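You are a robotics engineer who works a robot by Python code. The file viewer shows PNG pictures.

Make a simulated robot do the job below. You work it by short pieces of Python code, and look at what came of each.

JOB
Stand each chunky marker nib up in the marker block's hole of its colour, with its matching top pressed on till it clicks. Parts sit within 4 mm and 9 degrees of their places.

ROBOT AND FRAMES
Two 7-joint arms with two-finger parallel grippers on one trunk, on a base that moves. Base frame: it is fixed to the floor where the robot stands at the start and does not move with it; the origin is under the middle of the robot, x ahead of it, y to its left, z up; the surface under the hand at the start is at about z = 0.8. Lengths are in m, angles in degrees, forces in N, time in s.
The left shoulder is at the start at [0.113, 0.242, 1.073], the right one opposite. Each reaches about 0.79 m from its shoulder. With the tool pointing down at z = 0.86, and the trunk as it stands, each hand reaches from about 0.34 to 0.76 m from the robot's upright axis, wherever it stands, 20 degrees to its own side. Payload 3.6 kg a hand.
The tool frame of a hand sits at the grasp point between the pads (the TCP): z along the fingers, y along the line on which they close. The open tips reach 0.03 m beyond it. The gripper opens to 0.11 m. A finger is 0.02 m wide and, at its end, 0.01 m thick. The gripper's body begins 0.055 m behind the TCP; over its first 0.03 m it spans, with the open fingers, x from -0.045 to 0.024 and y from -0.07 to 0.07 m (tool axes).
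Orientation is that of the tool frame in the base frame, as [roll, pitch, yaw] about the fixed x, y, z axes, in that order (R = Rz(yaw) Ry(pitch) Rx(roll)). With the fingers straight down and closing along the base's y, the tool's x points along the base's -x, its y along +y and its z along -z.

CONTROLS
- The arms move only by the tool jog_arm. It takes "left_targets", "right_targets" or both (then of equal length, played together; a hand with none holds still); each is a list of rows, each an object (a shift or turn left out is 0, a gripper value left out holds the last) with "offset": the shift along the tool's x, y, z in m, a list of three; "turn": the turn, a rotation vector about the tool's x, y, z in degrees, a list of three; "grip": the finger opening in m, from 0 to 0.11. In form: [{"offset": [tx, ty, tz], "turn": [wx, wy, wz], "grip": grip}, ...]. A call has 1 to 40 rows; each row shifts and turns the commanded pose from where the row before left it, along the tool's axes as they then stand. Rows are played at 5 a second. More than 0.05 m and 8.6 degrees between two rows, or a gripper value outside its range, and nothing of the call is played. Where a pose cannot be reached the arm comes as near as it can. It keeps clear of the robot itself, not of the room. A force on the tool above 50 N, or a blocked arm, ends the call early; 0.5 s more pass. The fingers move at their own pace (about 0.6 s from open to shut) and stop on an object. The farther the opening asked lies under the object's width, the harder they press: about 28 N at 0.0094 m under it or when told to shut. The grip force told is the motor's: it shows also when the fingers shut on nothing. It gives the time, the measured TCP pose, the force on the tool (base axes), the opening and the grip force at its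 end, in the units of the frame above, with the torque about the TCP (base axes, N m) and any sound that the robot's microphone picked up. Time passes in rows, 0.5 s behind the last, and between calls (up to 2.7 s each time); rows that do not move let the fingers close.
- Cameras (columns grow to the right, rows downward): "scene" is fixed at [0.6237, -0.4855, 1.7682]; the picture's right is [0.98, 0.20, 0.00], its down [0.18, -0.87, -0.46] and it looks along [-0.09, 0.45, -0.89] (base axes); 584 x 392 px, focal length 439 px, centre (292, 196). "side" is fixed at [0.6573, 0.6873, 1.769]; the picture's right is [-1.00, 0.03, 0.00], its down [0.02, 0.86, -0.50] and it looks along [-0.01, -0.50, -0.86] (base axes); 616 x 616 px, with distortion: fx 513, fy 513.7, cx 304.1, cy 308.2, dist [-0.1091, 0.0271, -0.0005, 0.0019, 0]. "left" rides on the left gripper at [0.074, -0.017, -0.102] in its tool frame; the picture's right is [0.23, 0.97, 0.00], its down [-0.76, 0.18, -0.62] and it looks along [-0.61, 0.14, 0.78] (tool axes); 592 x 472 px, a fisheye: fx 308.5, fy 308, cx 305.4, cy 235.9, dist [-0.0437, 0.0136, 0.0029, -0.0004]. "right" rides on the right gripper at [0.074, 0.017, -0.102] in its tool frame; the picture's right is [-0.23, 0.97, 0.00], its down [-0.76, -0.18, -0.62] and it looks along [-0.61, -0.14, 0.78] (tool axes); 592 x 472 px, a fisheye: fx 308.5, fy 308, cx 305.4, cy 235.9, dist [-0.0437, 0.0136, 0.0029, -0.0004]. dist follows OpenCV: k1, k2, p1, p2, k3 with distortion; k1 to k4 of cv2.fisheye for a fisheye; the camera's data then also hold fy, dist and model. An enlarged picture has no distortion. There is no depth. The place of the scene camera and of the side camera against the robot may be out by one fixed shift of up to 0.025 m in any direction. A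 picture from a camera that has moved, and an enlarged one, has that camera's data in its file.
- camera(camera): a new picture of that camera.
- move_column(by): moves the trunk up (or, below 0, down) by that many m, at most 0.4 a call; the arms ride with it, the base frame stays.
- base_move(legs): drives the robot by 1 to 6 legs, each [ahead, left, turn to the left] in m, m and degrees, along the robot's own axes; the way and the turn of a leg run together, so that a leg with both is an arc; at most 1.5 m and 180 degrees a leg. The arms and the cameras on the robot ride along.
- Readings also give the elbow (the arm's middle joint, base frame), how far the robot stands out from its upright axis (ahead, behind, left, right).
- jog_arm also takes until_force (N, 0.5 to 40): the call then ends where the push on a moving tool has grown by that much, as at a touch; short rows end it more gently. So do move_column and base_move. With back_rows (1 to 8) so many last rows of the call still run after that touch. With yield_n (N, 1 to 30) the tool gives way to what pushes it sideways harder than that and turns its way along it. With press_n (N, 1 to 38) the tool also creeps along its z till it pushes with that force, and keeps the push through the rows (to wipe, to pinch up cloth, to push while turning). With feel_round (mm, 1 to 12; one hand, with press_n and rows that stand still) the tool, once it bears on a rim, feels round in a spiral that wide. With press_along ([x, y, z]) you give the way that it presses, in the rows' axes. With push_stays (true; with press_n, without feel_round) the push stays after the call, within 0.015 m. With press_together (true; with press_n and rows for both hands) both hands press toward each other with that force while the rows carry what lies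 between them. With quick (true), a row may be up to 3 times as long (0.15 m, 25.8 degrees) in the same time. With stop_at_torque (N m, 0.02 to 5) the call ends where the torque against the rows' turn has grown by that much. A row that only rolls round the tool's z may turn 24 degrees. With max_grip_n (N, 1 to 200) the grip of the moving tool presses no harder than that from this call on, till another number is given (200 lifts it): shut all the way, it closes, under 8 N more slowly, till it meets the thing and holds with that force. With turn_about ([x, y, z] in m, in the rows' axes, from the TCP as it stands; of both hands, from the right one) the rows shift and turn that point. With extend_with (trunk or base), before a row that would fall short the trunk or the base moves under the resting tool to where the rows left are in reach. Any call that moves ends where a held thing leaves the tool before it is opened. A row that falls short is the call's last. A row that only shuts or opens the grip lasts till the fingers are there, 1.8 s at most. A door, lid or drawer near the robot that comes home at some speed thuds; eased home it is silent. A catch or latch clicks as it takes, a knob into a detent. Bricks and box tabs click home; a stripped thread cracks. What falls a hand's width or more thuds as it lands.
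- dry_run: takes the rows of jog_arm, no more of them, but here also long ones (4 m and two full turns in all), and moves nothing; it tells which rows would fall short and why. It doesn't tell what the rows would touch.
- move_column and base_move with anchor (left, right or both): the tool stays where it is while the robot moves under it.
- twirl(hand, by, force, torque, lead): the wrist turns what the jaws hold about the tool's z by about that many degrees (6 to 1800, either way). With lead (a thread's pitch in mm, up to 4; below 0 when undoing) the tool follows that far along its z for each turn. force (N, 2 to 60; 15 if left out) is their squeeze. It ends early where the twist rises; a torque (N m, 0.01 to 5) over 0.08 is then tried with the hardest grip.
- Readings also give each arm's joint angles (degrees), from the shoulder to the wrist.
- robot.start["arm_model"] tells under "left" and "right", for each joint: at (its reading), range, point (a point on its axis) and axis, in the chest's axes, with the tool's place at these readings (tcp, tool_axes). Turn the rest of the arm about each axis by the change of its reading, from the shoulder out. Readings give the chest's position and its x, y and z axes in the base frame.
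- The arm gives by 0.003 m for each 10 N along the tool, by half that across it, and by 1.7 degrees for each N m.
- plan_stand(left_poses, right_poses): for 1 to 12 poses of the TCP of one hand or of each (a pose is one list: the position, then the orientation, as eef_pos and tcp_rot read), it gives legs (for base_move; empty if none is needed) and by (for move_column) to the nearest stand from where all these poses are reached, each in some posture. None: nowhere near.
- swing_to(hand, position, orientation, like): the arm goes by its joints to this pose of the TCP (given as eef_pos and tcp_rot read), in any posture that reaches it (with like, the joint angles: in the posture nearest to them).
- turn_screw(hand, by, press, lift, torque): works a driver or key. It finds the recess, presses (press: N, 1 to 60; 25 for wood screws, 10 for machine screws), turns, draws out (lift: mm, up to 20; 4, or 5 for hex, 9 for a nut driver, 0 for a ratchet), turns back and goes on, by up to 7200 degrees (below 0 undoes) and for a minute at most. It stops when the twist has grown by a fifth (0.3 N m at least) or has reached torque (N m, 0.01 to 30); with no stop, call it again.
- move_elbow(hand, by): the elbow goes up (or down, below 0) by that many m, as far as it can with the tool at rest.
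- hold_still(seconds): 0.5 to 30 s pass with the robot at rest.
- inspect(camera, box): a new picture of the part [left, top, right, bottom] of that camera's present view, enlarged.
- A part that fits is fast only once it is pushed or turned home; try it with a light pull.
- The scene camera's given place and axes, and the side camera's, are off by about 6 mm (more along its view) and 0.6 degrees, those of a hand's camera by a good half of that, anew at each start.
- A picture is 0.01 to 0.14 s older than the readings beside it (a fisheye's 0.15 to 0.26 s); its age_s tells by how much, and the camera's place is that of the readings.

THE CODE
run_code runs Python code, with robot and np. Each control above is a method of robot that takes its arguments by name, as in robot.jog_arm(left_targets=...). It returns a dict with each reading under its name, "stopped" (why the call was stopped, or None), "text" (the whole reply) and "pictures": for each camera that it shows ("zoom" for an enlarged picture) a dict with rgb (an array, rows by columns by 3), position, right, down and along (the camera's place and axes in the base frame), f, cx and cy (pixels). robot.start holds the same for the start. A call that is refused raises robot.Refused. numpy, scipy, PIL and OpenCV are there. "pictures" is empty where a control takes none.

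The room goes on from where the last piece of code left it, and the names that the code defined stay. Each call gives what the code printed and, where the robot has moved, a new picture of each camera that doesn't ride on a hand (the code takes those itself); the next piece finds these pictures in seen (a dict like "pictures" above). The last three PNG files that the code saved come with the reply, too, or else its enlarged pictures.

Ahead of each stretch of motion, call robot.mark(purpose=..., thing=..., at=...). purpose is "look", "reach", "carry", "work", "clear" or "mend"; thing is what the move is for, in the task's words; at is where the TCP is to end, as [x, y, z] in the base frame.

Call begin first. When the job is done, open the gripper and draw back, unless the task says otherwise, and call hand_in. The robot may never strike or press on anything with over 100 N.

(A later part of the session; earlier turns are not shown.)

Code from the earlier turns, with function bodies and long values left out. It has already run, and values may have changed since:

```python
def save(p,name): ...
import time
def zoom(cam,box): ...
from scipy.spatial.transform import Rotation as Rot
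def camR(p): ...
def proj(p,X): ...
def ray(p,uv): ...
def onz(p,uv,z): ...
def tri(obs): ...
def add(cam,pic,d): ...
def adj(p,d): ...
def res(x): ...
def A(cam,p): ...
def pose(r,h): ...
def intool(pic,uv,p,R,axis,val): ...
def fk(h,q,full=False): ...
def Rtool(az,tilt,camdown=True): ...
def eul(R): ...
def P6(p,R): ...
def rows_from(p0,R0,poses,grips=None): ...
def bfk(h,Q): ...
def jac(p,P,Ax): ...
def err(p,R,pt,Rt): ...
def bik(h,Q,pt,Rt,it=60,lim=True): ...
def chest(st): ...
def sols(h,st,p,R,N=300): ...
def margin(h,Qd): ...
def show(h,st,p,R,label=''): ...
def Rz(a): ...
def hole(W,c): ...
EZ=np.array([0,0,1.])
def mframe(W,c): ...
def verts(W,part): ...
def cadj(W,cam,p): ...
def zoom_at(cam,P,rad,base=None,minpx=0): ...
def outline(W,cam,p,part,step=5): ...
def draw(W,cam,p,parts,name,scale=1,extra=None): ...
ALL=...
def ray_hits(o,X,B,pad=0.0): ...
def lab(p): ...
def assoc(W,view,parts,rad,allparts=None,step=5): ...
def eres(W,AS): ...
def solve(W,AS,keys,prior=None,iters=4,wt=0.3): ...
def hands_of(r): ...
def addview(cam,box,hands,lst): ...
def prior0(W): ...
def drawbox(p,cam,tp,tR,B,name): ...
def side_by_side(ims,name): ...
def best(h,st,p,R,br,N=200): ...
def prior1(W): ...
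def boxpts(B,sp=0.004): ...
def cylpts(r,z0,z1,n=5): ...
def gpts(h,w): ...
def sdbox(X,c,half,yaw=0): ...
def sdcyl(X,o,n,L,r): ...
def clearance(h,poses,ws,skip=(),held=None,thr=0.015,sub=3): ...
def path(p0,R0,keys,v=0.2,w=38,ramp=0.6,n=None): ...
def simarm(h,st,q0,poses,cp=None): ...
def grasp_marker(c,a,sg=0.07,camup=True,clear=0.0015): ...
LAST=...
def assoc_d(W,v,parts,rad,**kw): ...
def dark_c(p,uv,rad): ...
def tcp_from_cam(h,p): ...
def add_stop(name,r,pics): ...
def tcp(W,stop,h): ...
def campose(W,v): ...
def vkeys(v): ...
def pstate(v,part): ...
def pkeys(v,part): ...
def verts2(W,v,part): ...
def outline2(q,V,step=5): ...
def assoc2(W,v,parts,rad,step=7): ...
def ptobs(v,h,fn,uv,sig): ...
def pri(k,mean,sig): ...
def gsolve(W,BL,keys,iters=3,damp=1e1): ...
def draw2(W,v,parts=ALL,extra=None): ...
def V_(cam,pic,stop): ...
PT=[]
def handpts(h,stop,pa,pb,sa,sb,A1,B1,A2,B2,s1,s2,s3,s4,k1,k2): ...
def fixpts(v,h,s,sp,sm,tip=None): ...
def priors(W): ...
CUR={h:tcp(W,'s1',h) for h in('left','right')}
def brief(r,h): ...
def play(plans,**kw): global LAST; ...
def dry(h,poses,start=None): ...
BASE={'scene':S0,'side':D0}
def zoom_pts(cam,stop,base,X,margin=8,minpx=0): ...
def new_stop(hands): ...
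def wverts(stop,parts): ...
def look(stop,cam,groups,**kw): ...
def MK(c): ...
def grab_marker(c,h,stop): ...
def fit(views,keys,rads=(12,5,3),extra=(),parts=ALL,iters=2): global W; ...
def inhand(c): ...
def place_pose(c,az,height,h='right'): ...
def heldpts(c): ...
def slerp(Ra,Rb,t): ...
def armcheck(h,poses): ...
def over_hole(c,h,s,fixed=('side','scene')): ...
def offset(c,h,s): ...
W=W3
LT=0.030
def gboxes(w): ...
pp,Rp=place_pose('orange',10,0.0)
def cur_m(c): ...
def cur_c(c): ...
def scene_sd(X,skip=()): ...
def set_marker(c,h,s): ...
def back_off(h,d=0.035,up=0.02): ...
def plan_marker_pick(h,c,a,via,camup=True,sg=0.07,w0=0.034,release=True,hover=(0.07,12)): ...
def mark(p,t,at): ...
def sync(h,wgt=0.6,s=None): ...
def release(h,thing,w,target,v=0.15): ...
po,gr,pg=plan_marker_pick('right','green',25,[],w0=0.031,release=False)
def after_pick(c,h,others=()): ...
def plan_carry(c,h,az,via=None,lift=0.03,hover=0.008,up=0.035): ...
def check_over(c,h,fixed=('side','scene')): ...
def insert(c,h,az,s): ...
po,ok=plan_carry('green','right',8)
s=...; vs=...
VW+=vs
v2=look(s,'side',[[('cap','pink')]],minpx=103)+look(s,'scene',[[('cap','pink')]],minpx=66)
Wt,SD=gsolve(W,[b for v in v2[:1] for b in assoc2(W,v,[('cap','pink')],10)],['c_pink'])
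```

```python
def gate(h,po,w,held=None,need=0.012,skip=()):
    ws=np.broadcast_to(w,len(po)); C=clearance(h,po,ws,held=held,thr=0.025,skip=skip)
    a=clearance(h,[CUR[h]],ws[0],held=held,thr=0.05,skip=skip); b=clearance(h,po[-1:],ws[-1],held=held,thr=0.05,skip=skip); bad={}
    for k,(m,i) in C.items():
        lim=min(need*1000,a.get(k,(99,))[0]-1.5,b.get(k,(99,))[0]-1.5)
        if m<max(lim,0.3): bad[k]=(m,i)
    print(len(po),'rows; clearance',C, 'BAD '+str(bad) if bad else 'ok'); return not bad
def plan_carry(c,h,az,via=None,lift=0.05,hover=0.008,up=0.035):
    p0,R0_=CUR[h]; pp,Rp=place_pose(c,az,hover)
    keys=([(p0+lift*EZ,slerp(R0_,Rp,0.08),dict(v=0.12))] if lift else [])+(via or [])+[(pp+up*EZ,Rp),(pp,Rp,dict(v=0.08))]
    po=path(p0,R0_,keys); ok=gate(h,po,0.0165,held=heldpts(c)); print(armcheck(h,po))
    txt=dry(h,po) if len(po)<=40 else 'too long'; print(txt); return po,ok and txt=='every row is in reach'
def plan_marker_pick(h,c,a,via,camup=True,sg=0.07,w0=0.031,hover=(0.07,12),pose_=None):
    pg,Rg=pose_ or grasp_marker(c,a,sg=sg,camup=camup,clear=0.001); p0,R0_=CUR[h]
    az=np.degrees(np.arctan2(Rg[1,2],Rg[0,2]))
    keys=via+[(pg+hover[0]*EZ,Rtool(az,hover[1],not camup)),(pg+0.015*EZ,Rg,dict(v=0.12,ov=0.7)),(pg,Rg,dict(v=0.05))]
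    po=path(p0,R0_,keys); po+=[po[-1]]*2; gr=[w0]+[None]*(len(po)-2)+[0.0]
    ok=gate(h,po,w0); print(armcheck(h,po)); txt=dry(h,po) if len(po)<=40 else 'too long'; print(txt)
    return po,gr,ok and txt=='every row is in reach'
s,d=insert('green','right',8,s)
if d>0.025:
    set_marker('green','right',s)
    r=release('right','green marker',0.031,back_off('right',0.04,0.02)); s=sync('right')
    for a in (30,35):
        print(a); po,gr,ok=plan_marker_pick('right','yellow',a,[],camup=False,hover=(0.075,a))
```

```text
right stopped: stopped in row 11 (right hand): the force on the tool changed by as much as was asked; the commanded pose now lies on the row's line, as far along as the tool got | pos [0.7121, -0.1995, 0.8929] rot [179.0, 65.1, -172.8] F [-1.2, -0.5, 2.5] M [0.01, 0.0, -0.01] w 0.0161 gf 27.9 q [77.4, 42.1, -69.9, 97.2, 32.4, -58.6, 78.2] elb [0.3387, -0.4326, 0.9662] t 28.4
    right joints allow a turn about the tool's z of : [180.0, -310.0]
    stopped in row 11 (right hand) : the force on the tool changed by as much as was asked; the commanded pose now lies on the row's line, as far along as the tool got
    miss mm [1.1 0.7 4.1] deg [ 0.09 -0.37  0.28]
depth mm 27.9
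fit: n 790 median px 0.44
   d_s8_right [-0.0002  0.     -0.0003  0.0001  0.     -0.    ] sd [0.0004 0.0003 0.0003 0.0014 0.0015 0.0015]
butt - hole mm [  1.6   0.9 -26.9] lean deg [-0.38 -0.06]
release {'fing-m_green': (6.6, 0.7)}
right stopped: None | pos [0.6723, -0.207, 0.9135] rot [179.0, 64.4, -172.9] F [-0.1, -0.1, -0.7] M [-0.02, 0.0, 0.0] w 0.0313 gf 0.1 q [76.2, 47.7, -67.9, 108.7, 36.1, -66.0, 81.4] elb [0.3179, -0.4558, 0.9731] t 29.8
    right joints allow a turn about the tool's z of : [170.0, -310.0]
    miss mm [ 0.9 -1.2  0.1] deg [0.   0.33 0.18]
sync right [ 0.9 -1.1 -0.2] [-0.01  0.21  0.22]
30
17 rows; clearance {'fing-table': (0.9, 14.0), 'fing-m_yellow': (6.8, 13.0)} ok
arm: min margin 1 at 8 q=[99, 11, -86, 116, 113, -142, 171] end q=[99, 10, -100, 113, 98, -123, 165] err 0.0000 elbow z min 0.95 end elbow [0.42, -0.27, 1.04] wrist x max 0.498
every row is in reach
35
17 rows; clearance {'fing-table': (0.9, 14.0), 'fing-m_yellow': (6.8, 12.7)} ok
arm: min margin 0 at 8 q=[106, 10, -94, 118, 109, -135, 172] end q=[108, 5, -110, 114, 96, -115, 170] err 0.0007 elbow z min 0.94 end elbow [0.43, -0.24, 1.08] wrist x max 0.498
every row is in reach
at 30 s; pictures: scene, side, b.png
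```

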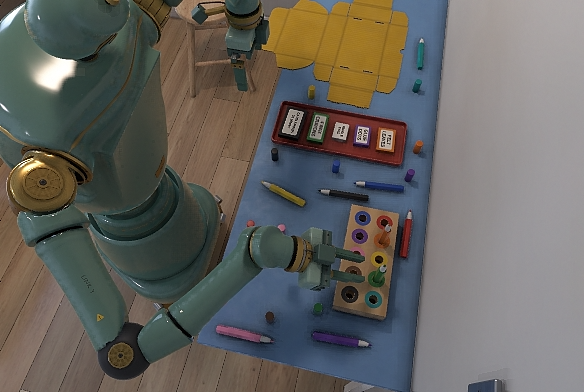

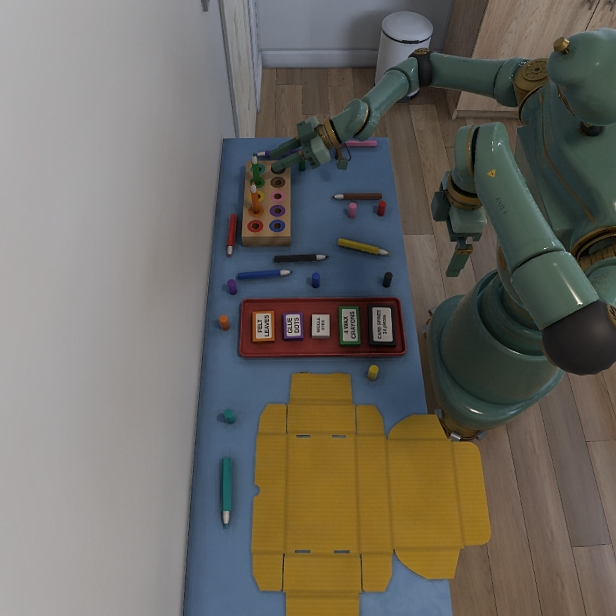

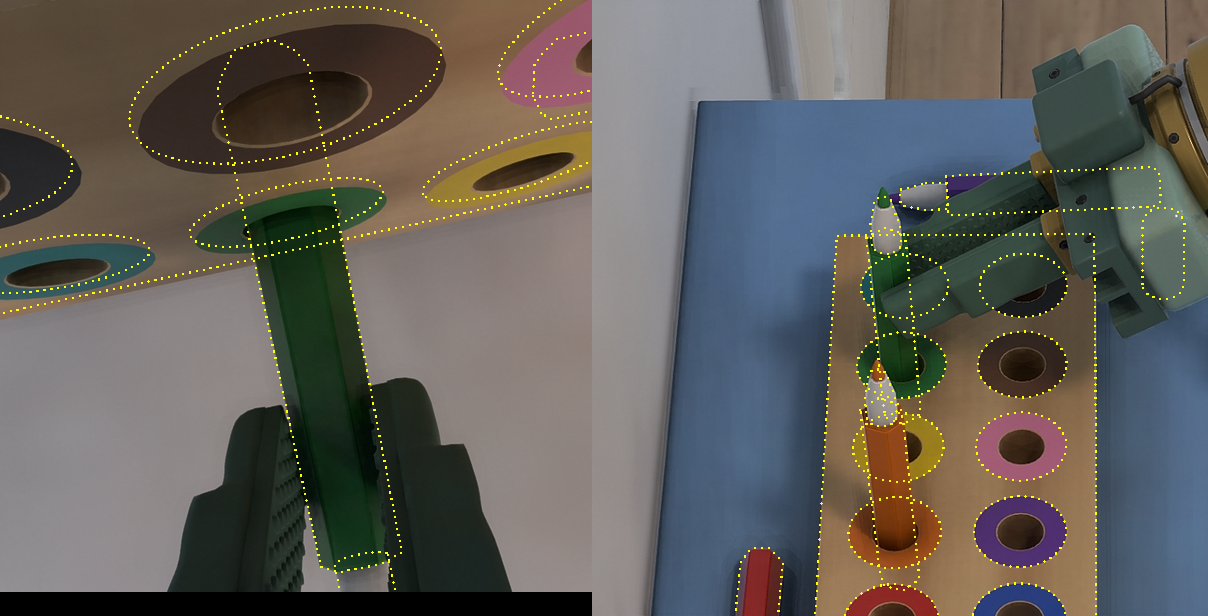

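```python
def pl_guess(c,az,a,camdown,sg=0.07):
    R=Rtool(az,90-a,camdown); ar=np.radians(a); hz=0.001+LT*np.cos(ar)+0.01*np.sin(ar)-0.0075
    return hole(W,c)+EZ*(sg-0.01)-R[:,2]*hz/np.cos(ar),R
def both(h,st,p,R): return '+ '+best(h,st,p,R,1)+'  | - '+best(h,st,p,R,-1)
print('left now',LAST['left_joint angles'])
st=(0,0,0)
for a in (30,):
    print('yellow pick camdown',both('left',st,*grasp_marker('yellow',a,camup=False)))
    print('yellow pick camup  ',both('left',st,*grasp_marker('yellow',a,camup=True)))
    for az in(-15,0): 
        for cd in (False,True): print('yellow place',az,'camdown',cd,both('left',st,*pl_guess('yellow',az,a,cd)))
for st in [(0.15,0.32,0),(0.12,0.33,-20)]:
    for a in (25,35):
        for cu in (True,False): print(st,'teal pick',a,'camup',cu,both('left',st,*grasp_marker('teal',a,camup=cu)))
for st in [(0.12,-0.07,0),(0.15,-0.1,0)]:
    print(st)
    for cd in (False,True):
        print('teal place camdown',cd,both('left',st,*pl_guess('teal',-12,30,cd)))
        print('red pick camup',cd,both('left',st,*grasp_marker('red',35,camup=cd)))
        print('red place camdown',cd,both('left',st,*pl_guess('red',-40,35,cd)))
        print('blue pick camup',cd,both('left',st,*grasp_marker('blue',35,camup=cd)))
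        print('blue place camdown',cd,both('left',st,*pl_guess('blue',-30,35,cd)))
```

```text
left now [143.7, 42.0, -95.7, 123.0, 161.7, -112.1, 116.7]
yellow pick camdown +  21 [122, 8, -120, 119, -143, 72, -94] ez 1.15  | -  25 [123, 7, -122, 119, 77, -71, 126] ez 1.16
yellow pick camup   +  23 [125, 6, -123, 119, -141, 69, 89] ez 1.16  | -  25 [121, 8, -120, 119, 78, -73, -54] ez 1.15
yellow place -15 camdown False +   8 [108, -15, -111, 53, -152, 55, 69] ez 1.08  | -  11 [97, -12, -90, 53, 45, -64, -92] ez 1.03
yellow place -15 camdown True +   9 [106, -14, -108, 53, -155, 57, -113] ez 1.07  | -  11 [97, -12, -91, 53, 45, -63, 89] ez 1.03
yellow place 0 camdown False +    --  | -    --
yellow place 0 camdown True +    --  | -    --
(0.15, 0.32, 0) teal pick 25 camup True +  62 [94, 40, -85, 71, -101, 87, -86] ez 1.03  | -  30 [98, 40, -91, 71, 133, -83, 142] ez 1.04
(0.15, 0.32, 0) teal pick 25 camup False +  63 [94, 40, -84, 71, -101, 87, 94] ez 1.03  | -  48 [76, 33, -49, 71, 116, -110, -25] ez 0.96
(0.15, 0.32, 0) teal pick 35 camup True +  65 [90, 42, -80, 69, -92, 84, -93] ez 1.01  | -  32 [85, 41, -71, 69, 132, -89, 139] ez 1.00
(0.15, 0.32, 0) teal pick 35 camup False +  65 [88, 42, -76, 69, -96, 86, 87] ez 1.00  | -  41 [74, 36, -48, 69, 123, -103, -33] ez 0.95
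(0.12, 0.33, -20) teal pick 25 camup True +  60 [94, 72, -87, 84, -94, 80, -84] ez 1.05  | -  31 [98, 72, -93, 84, 133, -79, 141] ez 1.06
(0.12, 0.33, -20) teal pick 25 camup False +  60 [93, 72, -87, 84, -94, 81, 96] ez 1.05  | -  43 [53, 61, -28, 84, 121, -107, -24] ez 0.96
(0.12, 0.33, -20) teal pick 35 camup True +  63 [59, 69, -43, 81, -100, 89, -93] ez 0.99  | -  32 [58, 69, -42, 81, 132, -89, 140] ez 0.99
(0.12, 0.33, -20) teal pick 35 camup False +  63 [58, 69, -41, 81, -101, 90, 87] ez 0.99  | -  36 [49, 63, -26, 81, 128, -98, -35] ez 0.96
(0.12, -0.07, 0)
teal place camdown False +  11 [79, -12, -75, 81, 153, 101, 38] ez 0.95  | -  12 [93, -11, -89, 81, 48, -97, -67] ez 1.01
red pick camup False +  33 [97, 10, -91, 41, -83, 79, 88] ez 1.03  | -  32 [93, 10, -79, 41, 132, -84, -43] ez 1.01
red place camdown False +  11 [106, 34, -101, 111, -153, 49, 49] ez 1.07  | -  33 [116, 32, -112, 111, 48, -42, -96] ez 1.12
blue pick camup False +  16 [120, 24, -125, 112, -148, 75, -94] ez 1.13  | -  32 [107, 31, -109, 112, 74, -89, 124] ez 1.07
blue place camdown False +    --  | -  20 [127, 24, -123, 124, 44, -60, -60] ez 1.17
teal place camdown True +  11 [80, -12, -76, 81, 153, 101, -141] ez 0.95  | -  12 [94, -11, -90, 81, 48, -97, 114] ez 1.01
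red pick camup True +  33 [96, 10, -87, 41, -87, 81, -92] ez 1.02  | -  32 [93, 9, -78, 41, 131, -85, 137] ez 1.01
red place camdown True +  11 [107, 34, -101, 111, -153, 49, -131] ez 1.07  | -  33 [117, 31, -114, 111, 47, -42, 85] ez 1.12
blue pick camup True +  17 [121, 24, -126, 112, -147, 74, 87] ez 1.14  | -  32 [111, 29, -113, 112, 74, -85, -55] ez 1.09
blue place camdown True +    --  | -  20 [130, 23, -126, 124, 42, -59, 123] ez 1.18
(0.15, -0.1, 0)
teal place camdown False +  12 [82, -6, -80, 94, 152, 110, 40] ez 0.96  | -  18 [93, -5, -91, 94, 52, -106, -59] ez 1.01
red pick camup False +  45 [96, 22, -89, 60, -87, 75, 97] ez 1.02  | -  42 [85, 19, -66, 60, 121, -89, -33] ez 0.98
red place camdown False +   9 [99, 42, -93, 120, -155, 55, 42] ez 1.05  | -  24 [125, 36, -122, 120, 40, -40, -85] ez 1.15
blue pick camup False +  13 [128, 26, -134, 121, -149, 70, -84] ez 1.17  | -  23 [119, 32, -124, 121, 71, -80, 131] ez 1.13
blue place camdown False +    --  | -  12 [137, 24, -135, 132, 36, -59, -47] ez 1.21
teal place camdown True +  13 [81, -6, -79, 94, 151, 110, -141] ez 0.95  | -  18 [93, -5, -90, 94, 52, -106, 121] ez 1.01
red pick camup True +  45 [96, 22, -91, 60, -85, 75, -83] ez 1.03  | -  31 [93, 21, -85, 60, 132, -78, 141] ez 1.01
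red place camdown True +   9 [100, 42, -93, 120, -155, 55, -137] ez 1.05  | -  24 [122, 37, -119, 120, 42, -42, 92] ez 1.13
blue pick camup True +  13 [127, 27, -134, 121, -149, 71, 96] ez 1.16  | -  23 [119, 32, -124, 121, 71, -80, -49] ez 1.13
blue place camdown True +    --  | -  12 [137, 24, -135, 132, 36, -59, 133] ez 1.21
at 30 s; pictures: none, as the robot has not moved
```

```python
def fit(views,keys,rads=(24,10,4,3),extra=(),parts=ALL,iters=2):
    global W
    for rad in rads:
        BL=[b for v in views for b in assoc2(W,v,parts,rad if v['cam'] in('left','right') else min(rad,7))]
        if rad>10:
            for b in BL: b['c']=4
        W,SD=gsolve(W,BL+list(extra)+[pri(k,0,[0.0006]*3+[0.002]*3) for k in keys if k.startswith('d_')],keys,iters=iters,damp=1e3)
    rr=np.concatenate([b['f'](W) for b in BL]); print('fit: n',len(rr),'median px',np.median(np.abs(rr)).round(2),{k:(W[k]*1000).round(1).tolist() for k in keys if k.startswith('d_')})
    return BL
po,gr,ok=plan_marker_pick('right','pink',25,[],hover=(0.08,12))
if ok:
    mark('reach','pink marker',po[-1][0]); r=play({'right':(po,gr)})
    s,vs=after_pick('pink','right',[[('cap','brown')],MK('brown')]); VW+=vs; sync('right',s=s)
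CUR['left']=tcp(W,'s1','left')
p0,R0_=CUR['left']
po,gr,ok=plan_marker_pick('left','yellow',30,[],camup=False,hover=(0.06,30),w0=0.036)
```

```text
21 rows; clearance {'fing-table': (0.9, 18.0), 'fing-c_brown': (6.3, 18.0), 'fing-m_pink': (6.8, 18.0)} ok
arm: min margin 16 at 15 q=[100, 54, -91, 83, 148, -133, 79] end q=[98, 53, -92, 81, 146, -131, 76] err 0.0000 elbow z min 0.98 end elbow [0.32, -0.47, 1.05] wrist x max 0.587
every row is in reach
right stopped: None | pos [0.5078, -0.363, 0.831] rot [179.9, -24.9, 179.8] F [1.1, 0.7, 2.0] M [0.02, -0.03, -0.04] w 0.0166 gf 28.1 q [96.5, 52.8, -89.9, 80.9, 146.0, -131.7, 77.4] elb [0.3223, -0.4732, 1.0439] t 34.5
    right joints allow a turn about the tool's z of : [120.0, -270.0]
    miss mm [ 0.7  0.4 -0.6] deg [ 0.09 -0.1  -0.16]
fit: n 408 median px 0.54 {'d_s10_right': [-0.5, -0.6, -0.4, -0.5, 0.1, 0.6]}
in hand: butt [ 0.0643 -0.      0.0561] moved mm [-0.3  0.9 -1. ] axis [-0.91  -0.001 -0.415] hex x [-0.01  1.    0.02]
sync right [ 0.5  0.1 -0.7] [ 0.04 -0.09 -0.06]
16 rows; clearance {'fing-table': (0.9, 13.0), 'fing-m_yellow': (9.3, 13.7)} ok
arm: min margin 4 at 0 q=[143, 42, -96, 123, 160, -111, 116] end q=[103, 15, -104, 119, 79, -93, 121] err 0.0000 elbow z min 1.06 end elbow [0.42, 0.3, 1.06] wrist x max 0.426
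every row is in reach
at 35 s; pictures: scene, side, a.png
```

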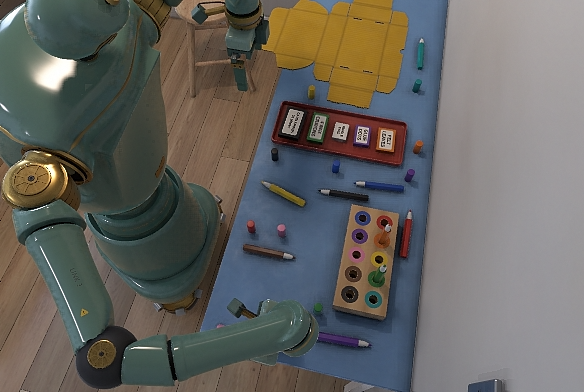

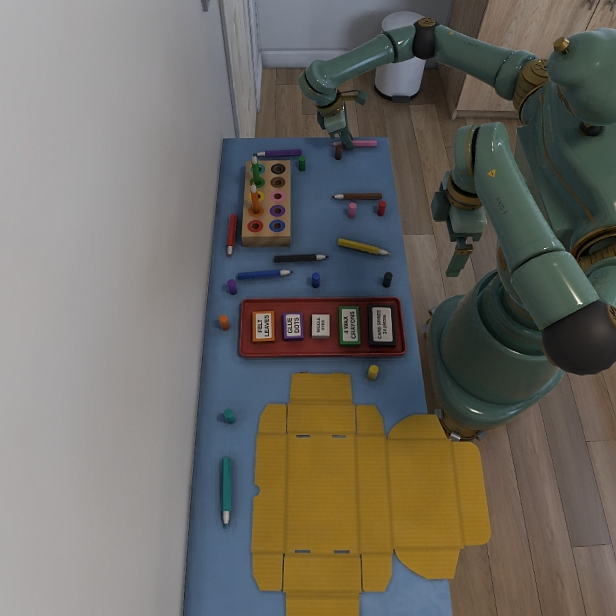

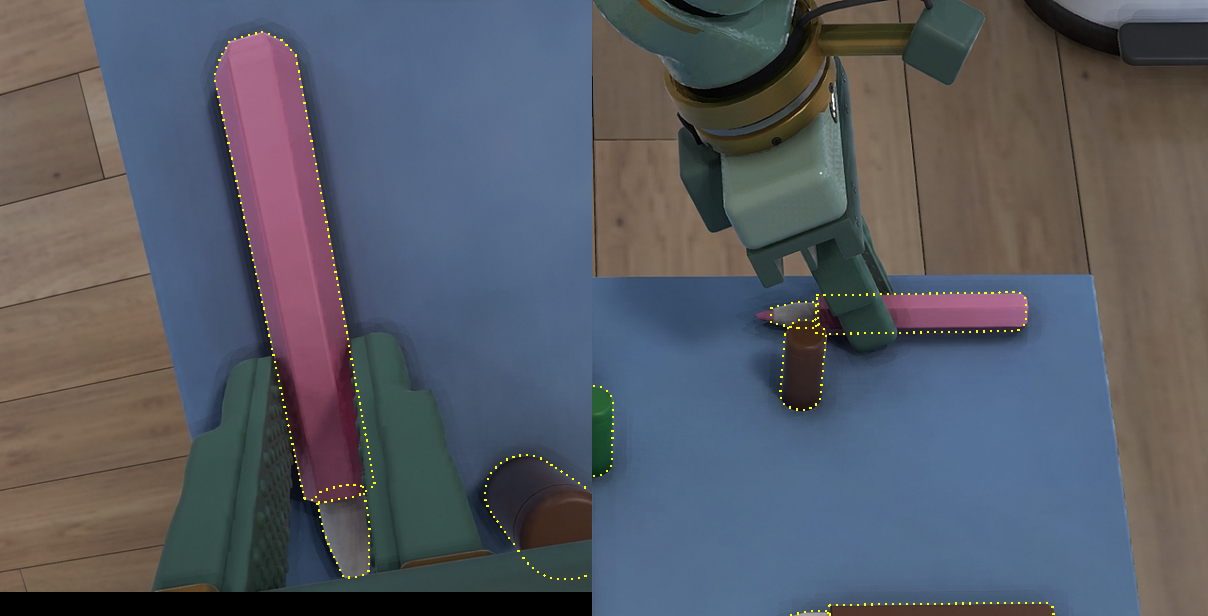

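```python
pg,Rg=grasp_marker('yellow',30,camup=False,clear=0.0015); p0,R0_=CUR['left']
po=path(p0,R0_,[(pg+0.08*EZ,Rg),(pg+0.03*EZ,Rg,dict(v=0.12))]); ok=gate('left',po,0.033); txt=dry('left',po); print(txt)
if ok and txt=='every row is in reach':
    mark('reach','yellow marker',pg); r=play({'left':(po,[0.033]+[None]*(len(po)-1))})
    s=new_stop(['left']); save(BASE['left'],'b.png')
    vs=look(s,'left',[MK('yellow'),[('cap','black')],[('cap','pink'),('cap','red')],MK('black'),[('cap','blue')],[('ring','blue'),('ring','purple')]])
    fit(vs,[f'd_{s}_left']); side_by_side([draw2(W,v) for v in vs[:2]],'a.png'); VW+=vs
```

```text
12 rows; clearance {'fing-m_yellow': (20.3, 11.0)} ok
every row is in reach
left stopped: None | pos [0.4663, -0.0131, 0.8629] rot [179.8, 30.2, 161.8] F [0.6, 0.2, 0.0] M [0.0, -0.04, 0.03] w 0.0328 gf 0.0 q [109.4, 15.1, -102.9, 120.5, 84.6, -93.3, 121.5] elb [0.421, 0.2934, 1.0927] t 37.8
    left joints allow a turn about the tool's z of : [290.0, -50.0]
    miss mm [-0.8 -0.9  1.3] deg [ 0.1  -0.24  0.09]
fit: n 935 median px 0.52 {'d_s11_left': [0.8, -1.6, -0.6, -1.2, -1.0, 0.2]}
at 38 s; pictures: scene, side, b.png, a.png
```

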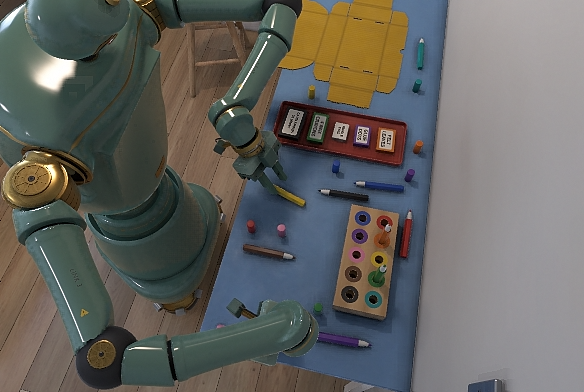

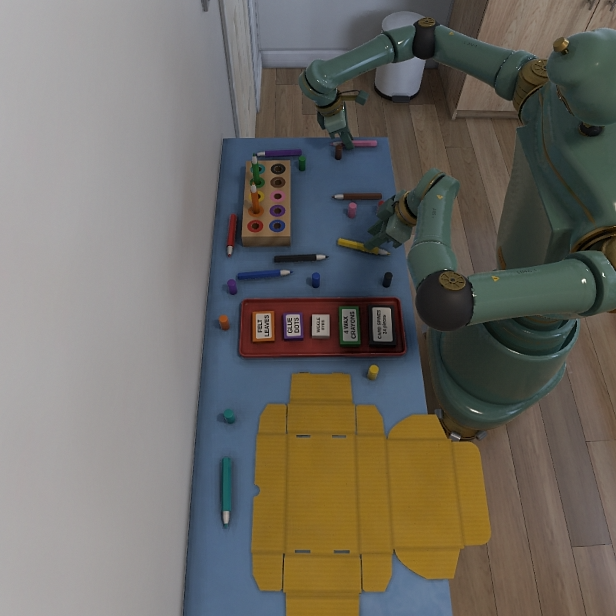

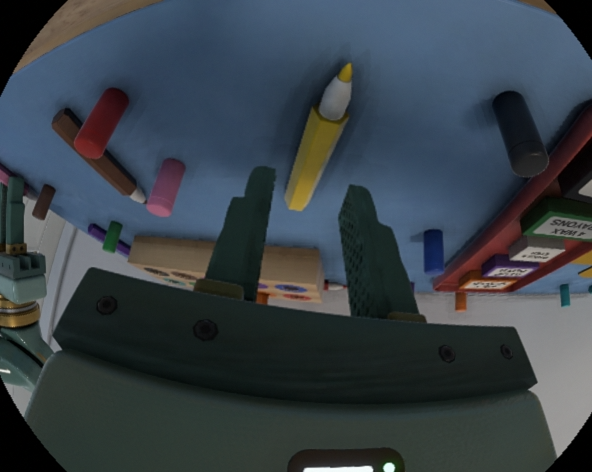

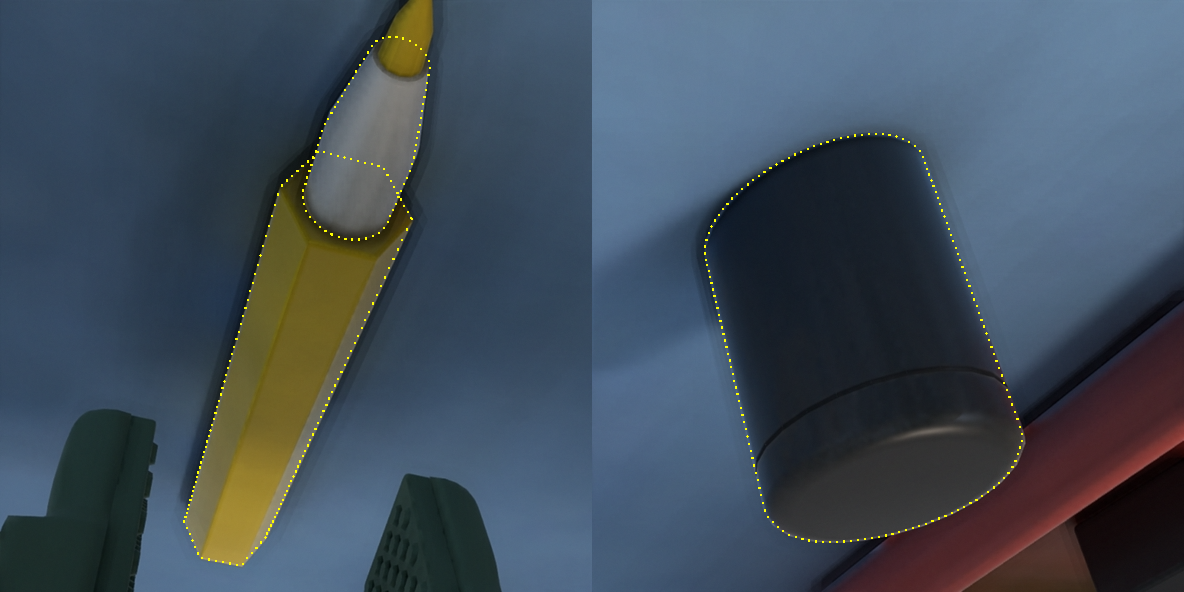

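```python
def bundle():
    global W
    t0=time.time(); EB=[b for v in VW for b in assoc2(W,v,[p for p in ALL if not pstate(v,p)[0].startswith('p_')],4)]
    keys=[k for k in W if not k.startswith('p_')]
    W,SD=gsolve(W,EB+PT+priors(W),keys,iters=2,damp=1e2)
    print('bundle',round(time.time()-t0),'s median',np.median(np.abs(np.concatenate([b['f'](W) for b in EB]))).round(2),{k:W[k].round(4).tolist() for k in('zt','blk','mnt_left','mnt_right')})
bundle()
sync('left',s=s,wgt=0.8)
pg,Rg=grasp_marker('yellow',30,camup=False,clear=0.0015)
po=path(*CUR['left'],[(pg,Rg,dict(v=0.06,ramp=0.4))]); po+=[po[-1]]*2
if gate('left',po,0.033):
    r=play({'left':(po,[None]*(len(po)-1)+[0.0])})
    s,vs=after_pick('yellow','left',[[('cap','black')],[('cap','pink'),('cap','red')],[('cap','blue')]]); VW+=vs; sync('left',s=s)
    p0,R0_=CUR['left']; pp,Rp=place_pose('yellow',-15,0.008)
    print(Rot.from_matrix(R0_.T@Rp).as_rotvec(degrees=True))
```

```text
bundle 5 s median 0.28 {'zt': [0.7997], 'blk': [0.7121, -0.151, -0.0101], 'mnt_left': [-0.0023, -0.0009, 0.0082, 0.0017, -0.0007, 0.0034], 'mnt_right': [-0.0063, -0.0036, 0.003, 0.0005, 0.0017, -0.0067]}
sync left [ 0.5 -1.4  1.9] [ 0.08 -0.19  0.08]
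7 rows; clearance {'fing-table': (1.4, 4.0), 'fing-m_yellow': (7.6, 2.3)} ok
left stopped: None | pos [0.4681, -0.01, 0.8337] rot [180.0, 30.0, 161.9] F [1.0, -0.4, 0.6] M [0.0, -0.07, 0.0] w 0.016 gf 28.0 q [105.2, 15.2, -105.3, 119.3, 79.0, -91.9, 121.4] elb [0.4199, 0.2972, 1.0669] t 39.8
    left joints allow a turn about the tool's z of : [300.0, -50.0]
    miss mm [0.8 1.9 1.6] deg [ 0.   -0.    0.06]
fit: n 910 median px 0.43 {'d_s12_left': [-0.3, -0.3, -0.7, 0.2, -0.2, 0.5]}
in hand: butt [-0.0612 -0.0011  0.0638] moved mm [-1.4  0.5 -1.3] axis [ 0.871  0.013 -0.491] hex x [ 0.   -1.   -0.02]
sync left [0.3 1.1 0.7] [ 0.02 -0.03  0.08]
[-46.70775506   3.04567187 170.67182239]
at 40 s; pictures: scene, side, a.png
```

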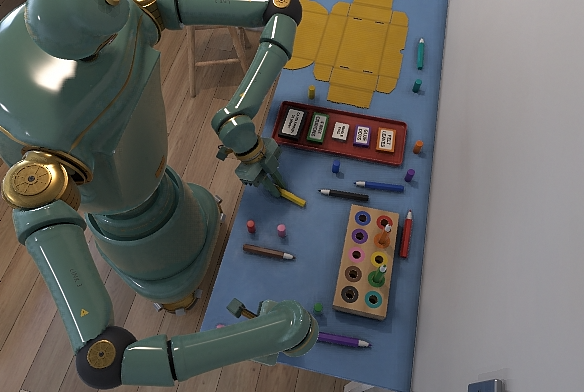

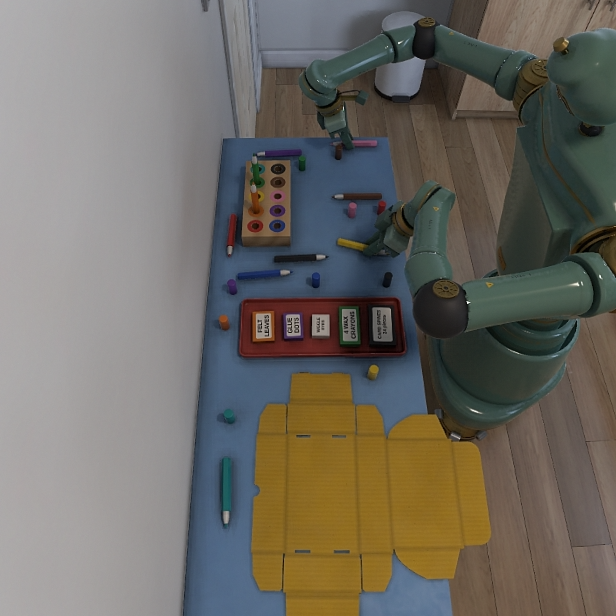

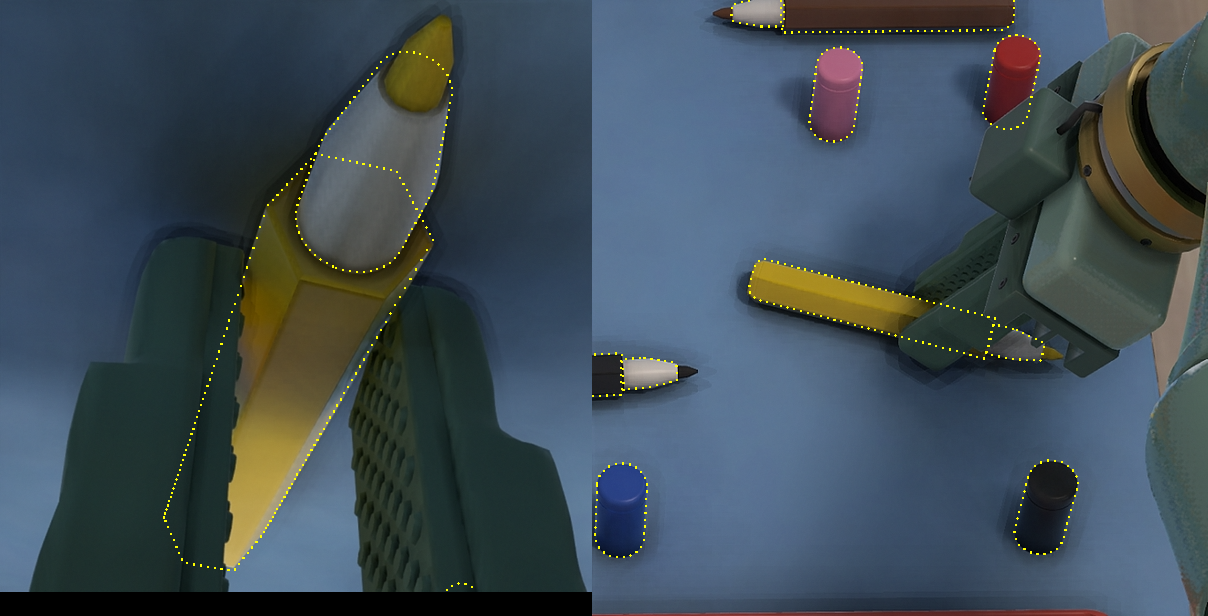

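```python
def hdir(az): return np.array([np.cos(np.radians(az)),np.sin(np.radians(az)),0])
def plan_keys(h,keys,w,held=None,need=0.012,skip=(),**kw):
    po=path(*CUR[h],keys,**kw); ok=gate(h,po,w,held=held,need=need,skip=skip); print(armcheck(h,po))
    txt=dry(h,po) if len(po)<=40 else 'too long'; print(txt); return po,ok and txt=='every row is in reach'
p0,R0_=CUR['left']; az=-15; pp,Rp=place_pose('yellow',az,0.008)
keys=[(p0+0.055*EZ,slerp(R0_,Rp,0.06),dict(v=0.12)),(pp-0.055*hdir(az)+0.03*EZ,Rp),(pp+0.012*EZ,Rp,dict(v=0.1)),(pp,Rp,dict(v=0.05))]
po,ok=plan_keys('left',keys,0.016,heldpts('yellow'),w_=None) if False else plan_keys('left',keys,0.016,heldpts('yellow'))
if ok:
    mark('carry','yellow marker',pp-0.036*EZ); play({'left':(po,None)}); s,vs=check_over('yellow','left')
```

```text
32 rows; clearance {'held-table': (3.7, 0.0), 'fing-table': (6.7, 0.0), 'held-block': (7.9, 31.0), 'fing-m_orange': (16.3, 31.0), 'fing-m_green': (19.4, 30.0)} ok
arm: min margin 10 at 30 q=[108, -13, -106, 55, 56, -59, -83] end q=[107, -13, -105, 55, 55, -59, -83] err 0.0000 elbow z min 1.07 end elbow [0.41, 0.14, 1.08] wrist x max 0.553
every row is in reach
left stopped: None | pos [0.7127, -0.1441, 0.9307] rot [178.5, -60.7, -13.3] F [1.2, -0.1, 0.8] M [-0.01, -0.01, 0.01] w 0.016 gf 27.9 q [110.9, -13.7, -112.4, 55.1, 58.9, -55.8, -79.2] elb [0.4092, 0.1406, 1.0931] t 46.4
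    left joints allow a turn about the tool's z of : [100.0, -290.0]
    miss mm [ 0.3  0.8 -1.5] deg [-0.01 -0.11 -0.03]
fit: n 1155 median px 0.33 {'d_s13_left': [-0.3, -0.3, 0.3, -0.2, -0.4, -0.1]}
butt - hole mm [0.2 0.1 6.6] lean deg [-0.24  0.16]
at 46 s; pictures: scene, side, a.png
```

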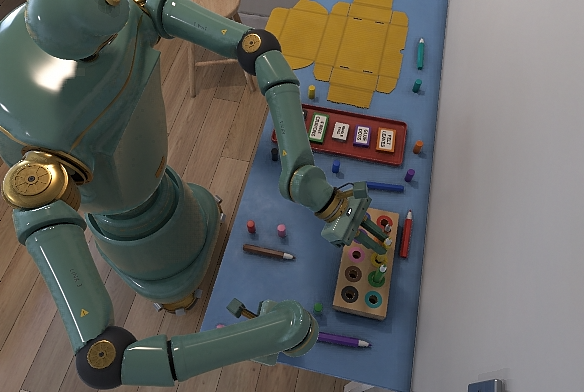

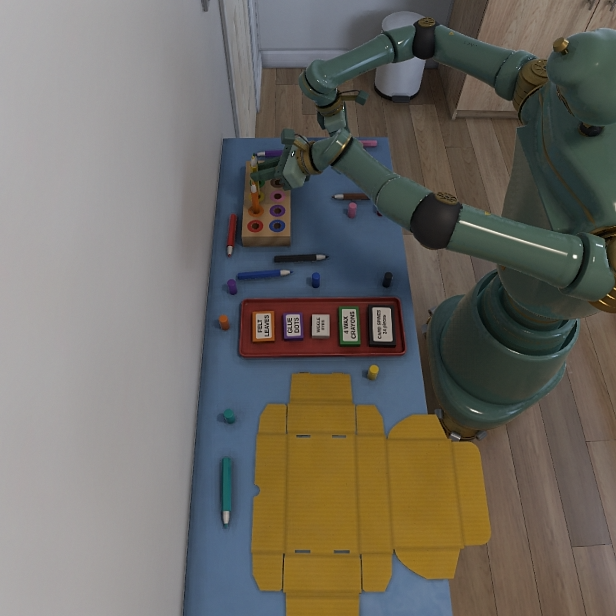

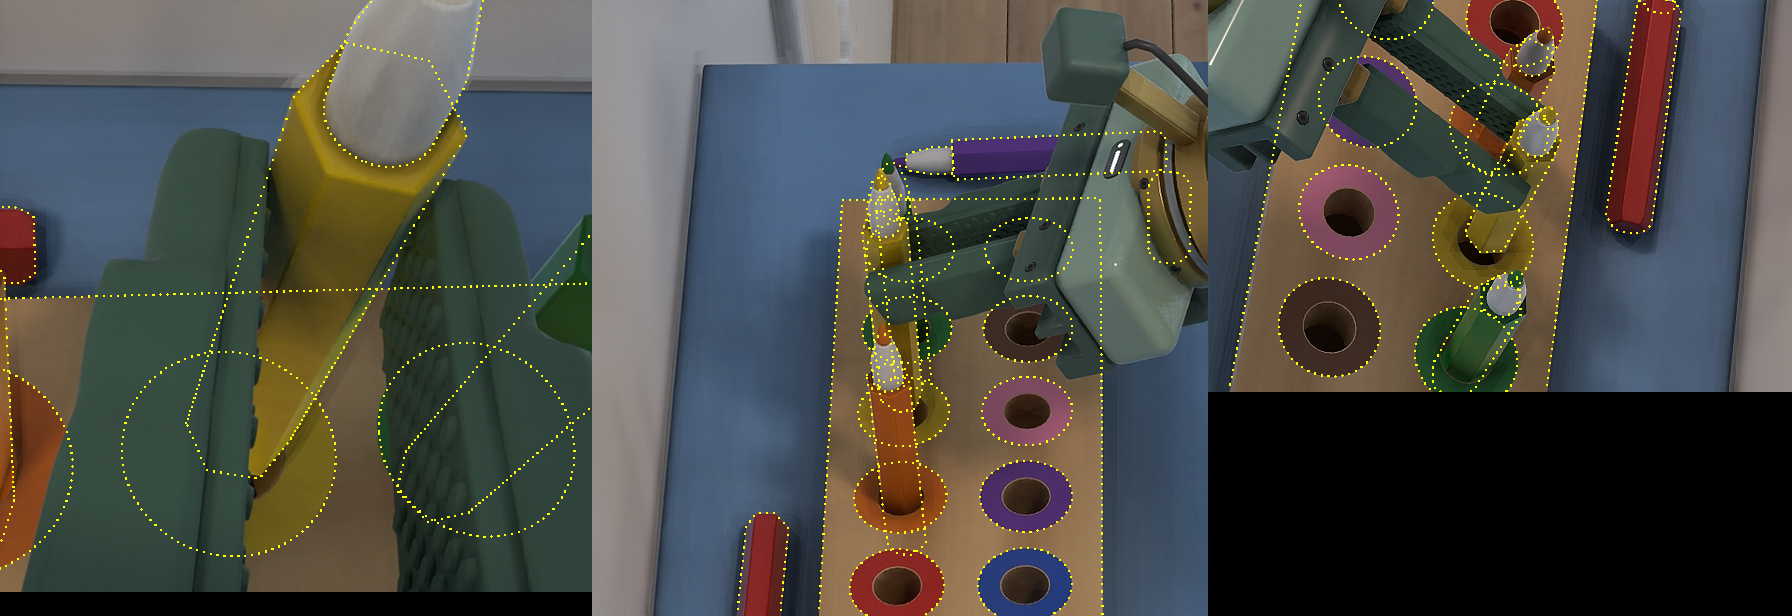

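```python
VW+=vs
s,d=insert('yellow','left',-15,s)
if d>0.025:
    set_marker('yellow','left',s); p0,R0_=CUR['left']
    Rt=Rtool(-88,25,True); keys=[(back_off('left',0.06,0.025),R0_,dict(v=0.15,ramp=0.4)),(np.array([0.57,0.24,0.96]),Rt)]
    print(Rot.from_matrix(R0_.T@Rt).as_rotvec(degrees=True))
    po,ok=plan_keys('left',keys,0.027)
    if ok:
        mark('clear','yellow marker',po[-1][0]); po=[(p0,R0_)]+po; play({'left':(po,[0.027]+[None]*(len(po)-1))}); sync('left')
```

```text
left stopped: stopped in row 11 (left hand): the force on the tool changed by as much as was asked; the commanded pose now lies on the row's line, as far along as the tool got | pos [0.7121, -0.145, 0.8982] rot [178.2, -60.2, -13.2] F [-0.7, 1.2, -1.0] M [0.06, 0.02, 0.01] w 0.016 gf 27.9 q [107.1, -15.3, -115.0, 52.0, 56.1, -53.1, -77.7] elb [0.4064, 0.1345, 1.0736] t 49.3
    left joints allow a turn about the tool's z of : [100.0, -290.0]
    stopped in row 11 (left hand) : the force on the tool changed by as much as was asked; the commanded pose now lies on the row's line, as far along as the tool got
    miss mm [-0.6 -0.1  6. ] deg [-0.16  0.33 -0.14]
depth mm 26.0
fit: n 794 median px 0.31 {'d_s14_left': [-0.6, -0.1, -1.0, 0.4, 1.0, 0.1]}
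butt - hole mm [ -1.2  -0.4 -27. ] lean deg [0.35 0.12]
[  35.21625989  -57.17576923 -108.44839259]
22 rows; clearance {'fing-m_yellow': (4.7, 0.0), 'fing-m_orange': (10.0, 0.3), 'fing-m_green': (13.8, 0.0)} ok
arm: min margin 9 at 0 q=[107, -14, -114, 56, 55, -56, -76] end q=[115, 53, -95, 90, 144, -93, -25] err 0.0000 elbow z min 1.08 end elbow [0.32, 0.47, 1.11] wrist x max 0.567
every row is in reach
left stopped: None | pos [0.5691, 0.2396, 0.961] rot [-179.7, 24.9, 92.0] F [0.1, 0.2, -0.4] M [-0.01, 0.01, -0.02] w 0.0272 gf 0.0 q [120.7, 52.1, -102.7, 90.3, 145.8, -88.9, -27.6] elb [0.3172, 0.4714, 1.1299] t 54.4
    left joints allow a turn about the tool's z of : [190.0, -220.0]
    miss mm [-0.9 -0.4  1. ] deg [ 0.09  0.28 -0.13]
sync left [-1.  -0.5  0.8] [ 0.06  0.22 -0.08]
at 54 s; pictures: scene, side, b.png
```

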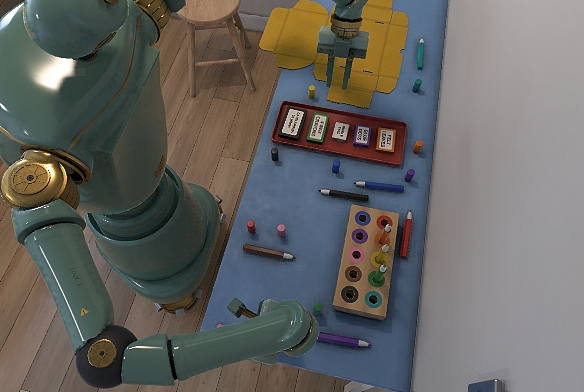

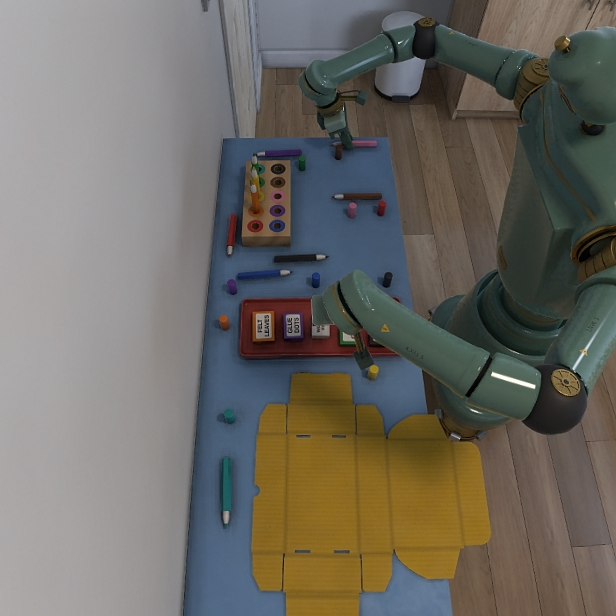

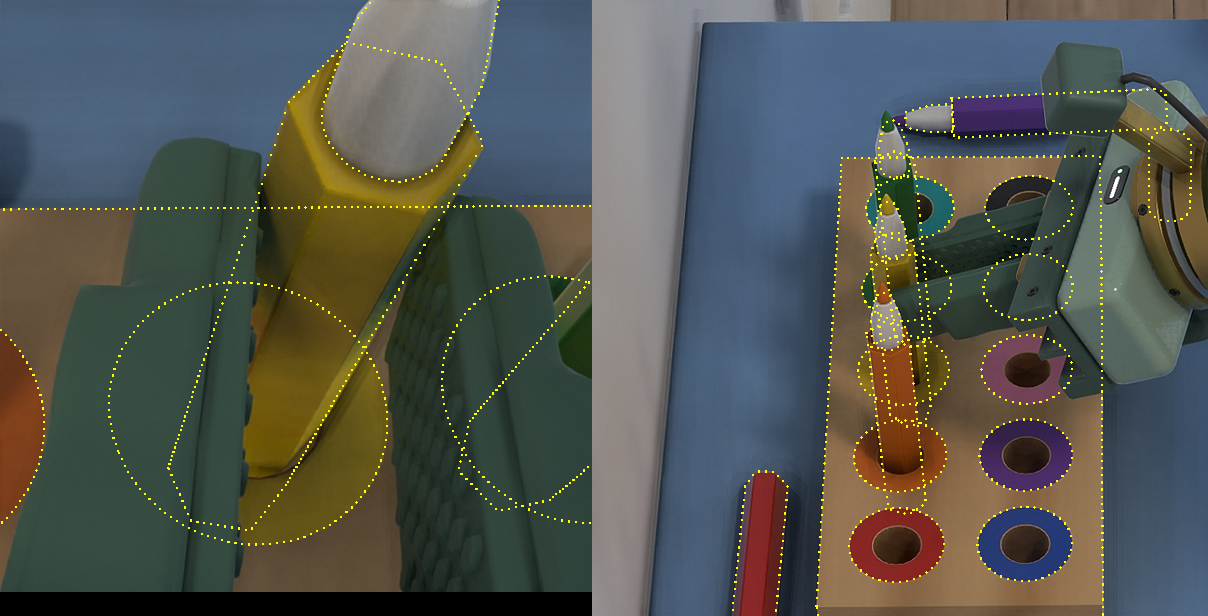

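```python
def plan_place(c,h,az,lift=0.055,back=0.0,up=0.03,via=(),rot0=0.08):
    p0,R0_=CUR[h]; pp,Rp=place_pose(c,az,0.008)
    keys=[(p0+lift*EZ,slerp(R0_,Rp,rot0),dict(v=0.12))]+list(via)+[(pp-back*hdir(az)+up*EZ,Rp)]+([(pp+0.012*EZ,Rp,dict(v=0.1))] if back else [])+[(pp,Rp,dict(v=0.07))]
    return plan_keys(h,keys,0.0165,heldpts(c))
def aligned(c,h,s):
    o,Rm=inhand(c); p,R=tcp(W,s,h); b=R@o+p-hole(W,c); return np.hypot(b[0],b[1])<0.003 and b[2]>0.003
po,ok=plan_place('pink','right',5,lift=0.06,back=0.02)
if ok:
    mark('carry','pink marker',po[-1][0]-0.036*EZ); play({'right':(po,None)}); s,vs=check_over('pink','right'); VW+=vs
    if aligned('pink','right',s): s,d=insert('pink','right',5,s)
```

```text
20 rows; clearance {'held-table': (3.2, 0.0), 'fing-table': (4.5, 0.0), 'held-block': (7.9, 19.0), 'fing-c_brown': (13.5, 0.0), 'held-c_brown': (21.2, 6.7)} ok
arm: min margin 17 at 2 q=[101, 56, -90, 86, 147, -131, 80] end q=[84, 40, -76, 110, 37, -80, 95] err 0.0000 elbow z min 0.99 end elbow [0.35, -0.42, 0.99] wrist x max 0.586
every row is in reach
right stopped: None | pos [0.6649, -0.1523, 0.9286] rot [-179.9, 65.3, -175.1] F [0.6, 0.1, -0.3] M [0.01, 0.02, 0.0] w 0.0166 gf 27.8 q [82.1, 39.7, -74.4, 109.8, 36.6, -80.2, 94.3] elb [0.3538, -0.4187, 0.9863] t 58.7
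    right joints allow a turn about the tool's z of : [150.0, -320.0]
    miss mm [ 1.5  0.6 -0.7] deg [-0.    0.06 -0.21]
fit: n 2128 median px 0.18 {'d_s16_right': [-0.4, -0.1, 1.0, -0.0, -1.0, -0.3]}
butt - hole mm [ 1.1 -0.1  8.8] lean deg [-0.02  0.02]
right stopped: stopped in row 11 (right hand): the force on the tool changed by as much as was asked; the commanded pose now lies on the row's line, as far along as the tool got | pos [0.6626, -0.1531, 0.8935] rot [-179.9, 65.5, -174.5] F [-0.5, -0.1, 2.0] M [0.02, -0.05, -0.01] w 0.0166 gf 27.9 q [78.9, 39.8, -76.5, 108.4, 30.4, -76.2, 95.6] elb [0.3495, -0.4208, 0.9717] t 61.4
    right joints allow a turn about the tool's z of : [160.0, -320.0]
    stopped in row 11 (right hand) : the force on the tool changed by as much as was asked; the commanded pose now lies on the row's line, as far along as the tool got
    miss mm [-0.8 -0.2  4.2] deg [-0.   -0.16  0.4 ]
depth mm 27.8
fit: n 1542 median px 0.21 {'d_s17_right': [0.0, -0.1, -0.4, 0.8, 0.2, -0.8]}
butt - hole mm [ -0.9   0.3 -28. ] lean deg [-0.11 -0.  ]
at 61 s; pictures: scene, side, a.png, b.png
```

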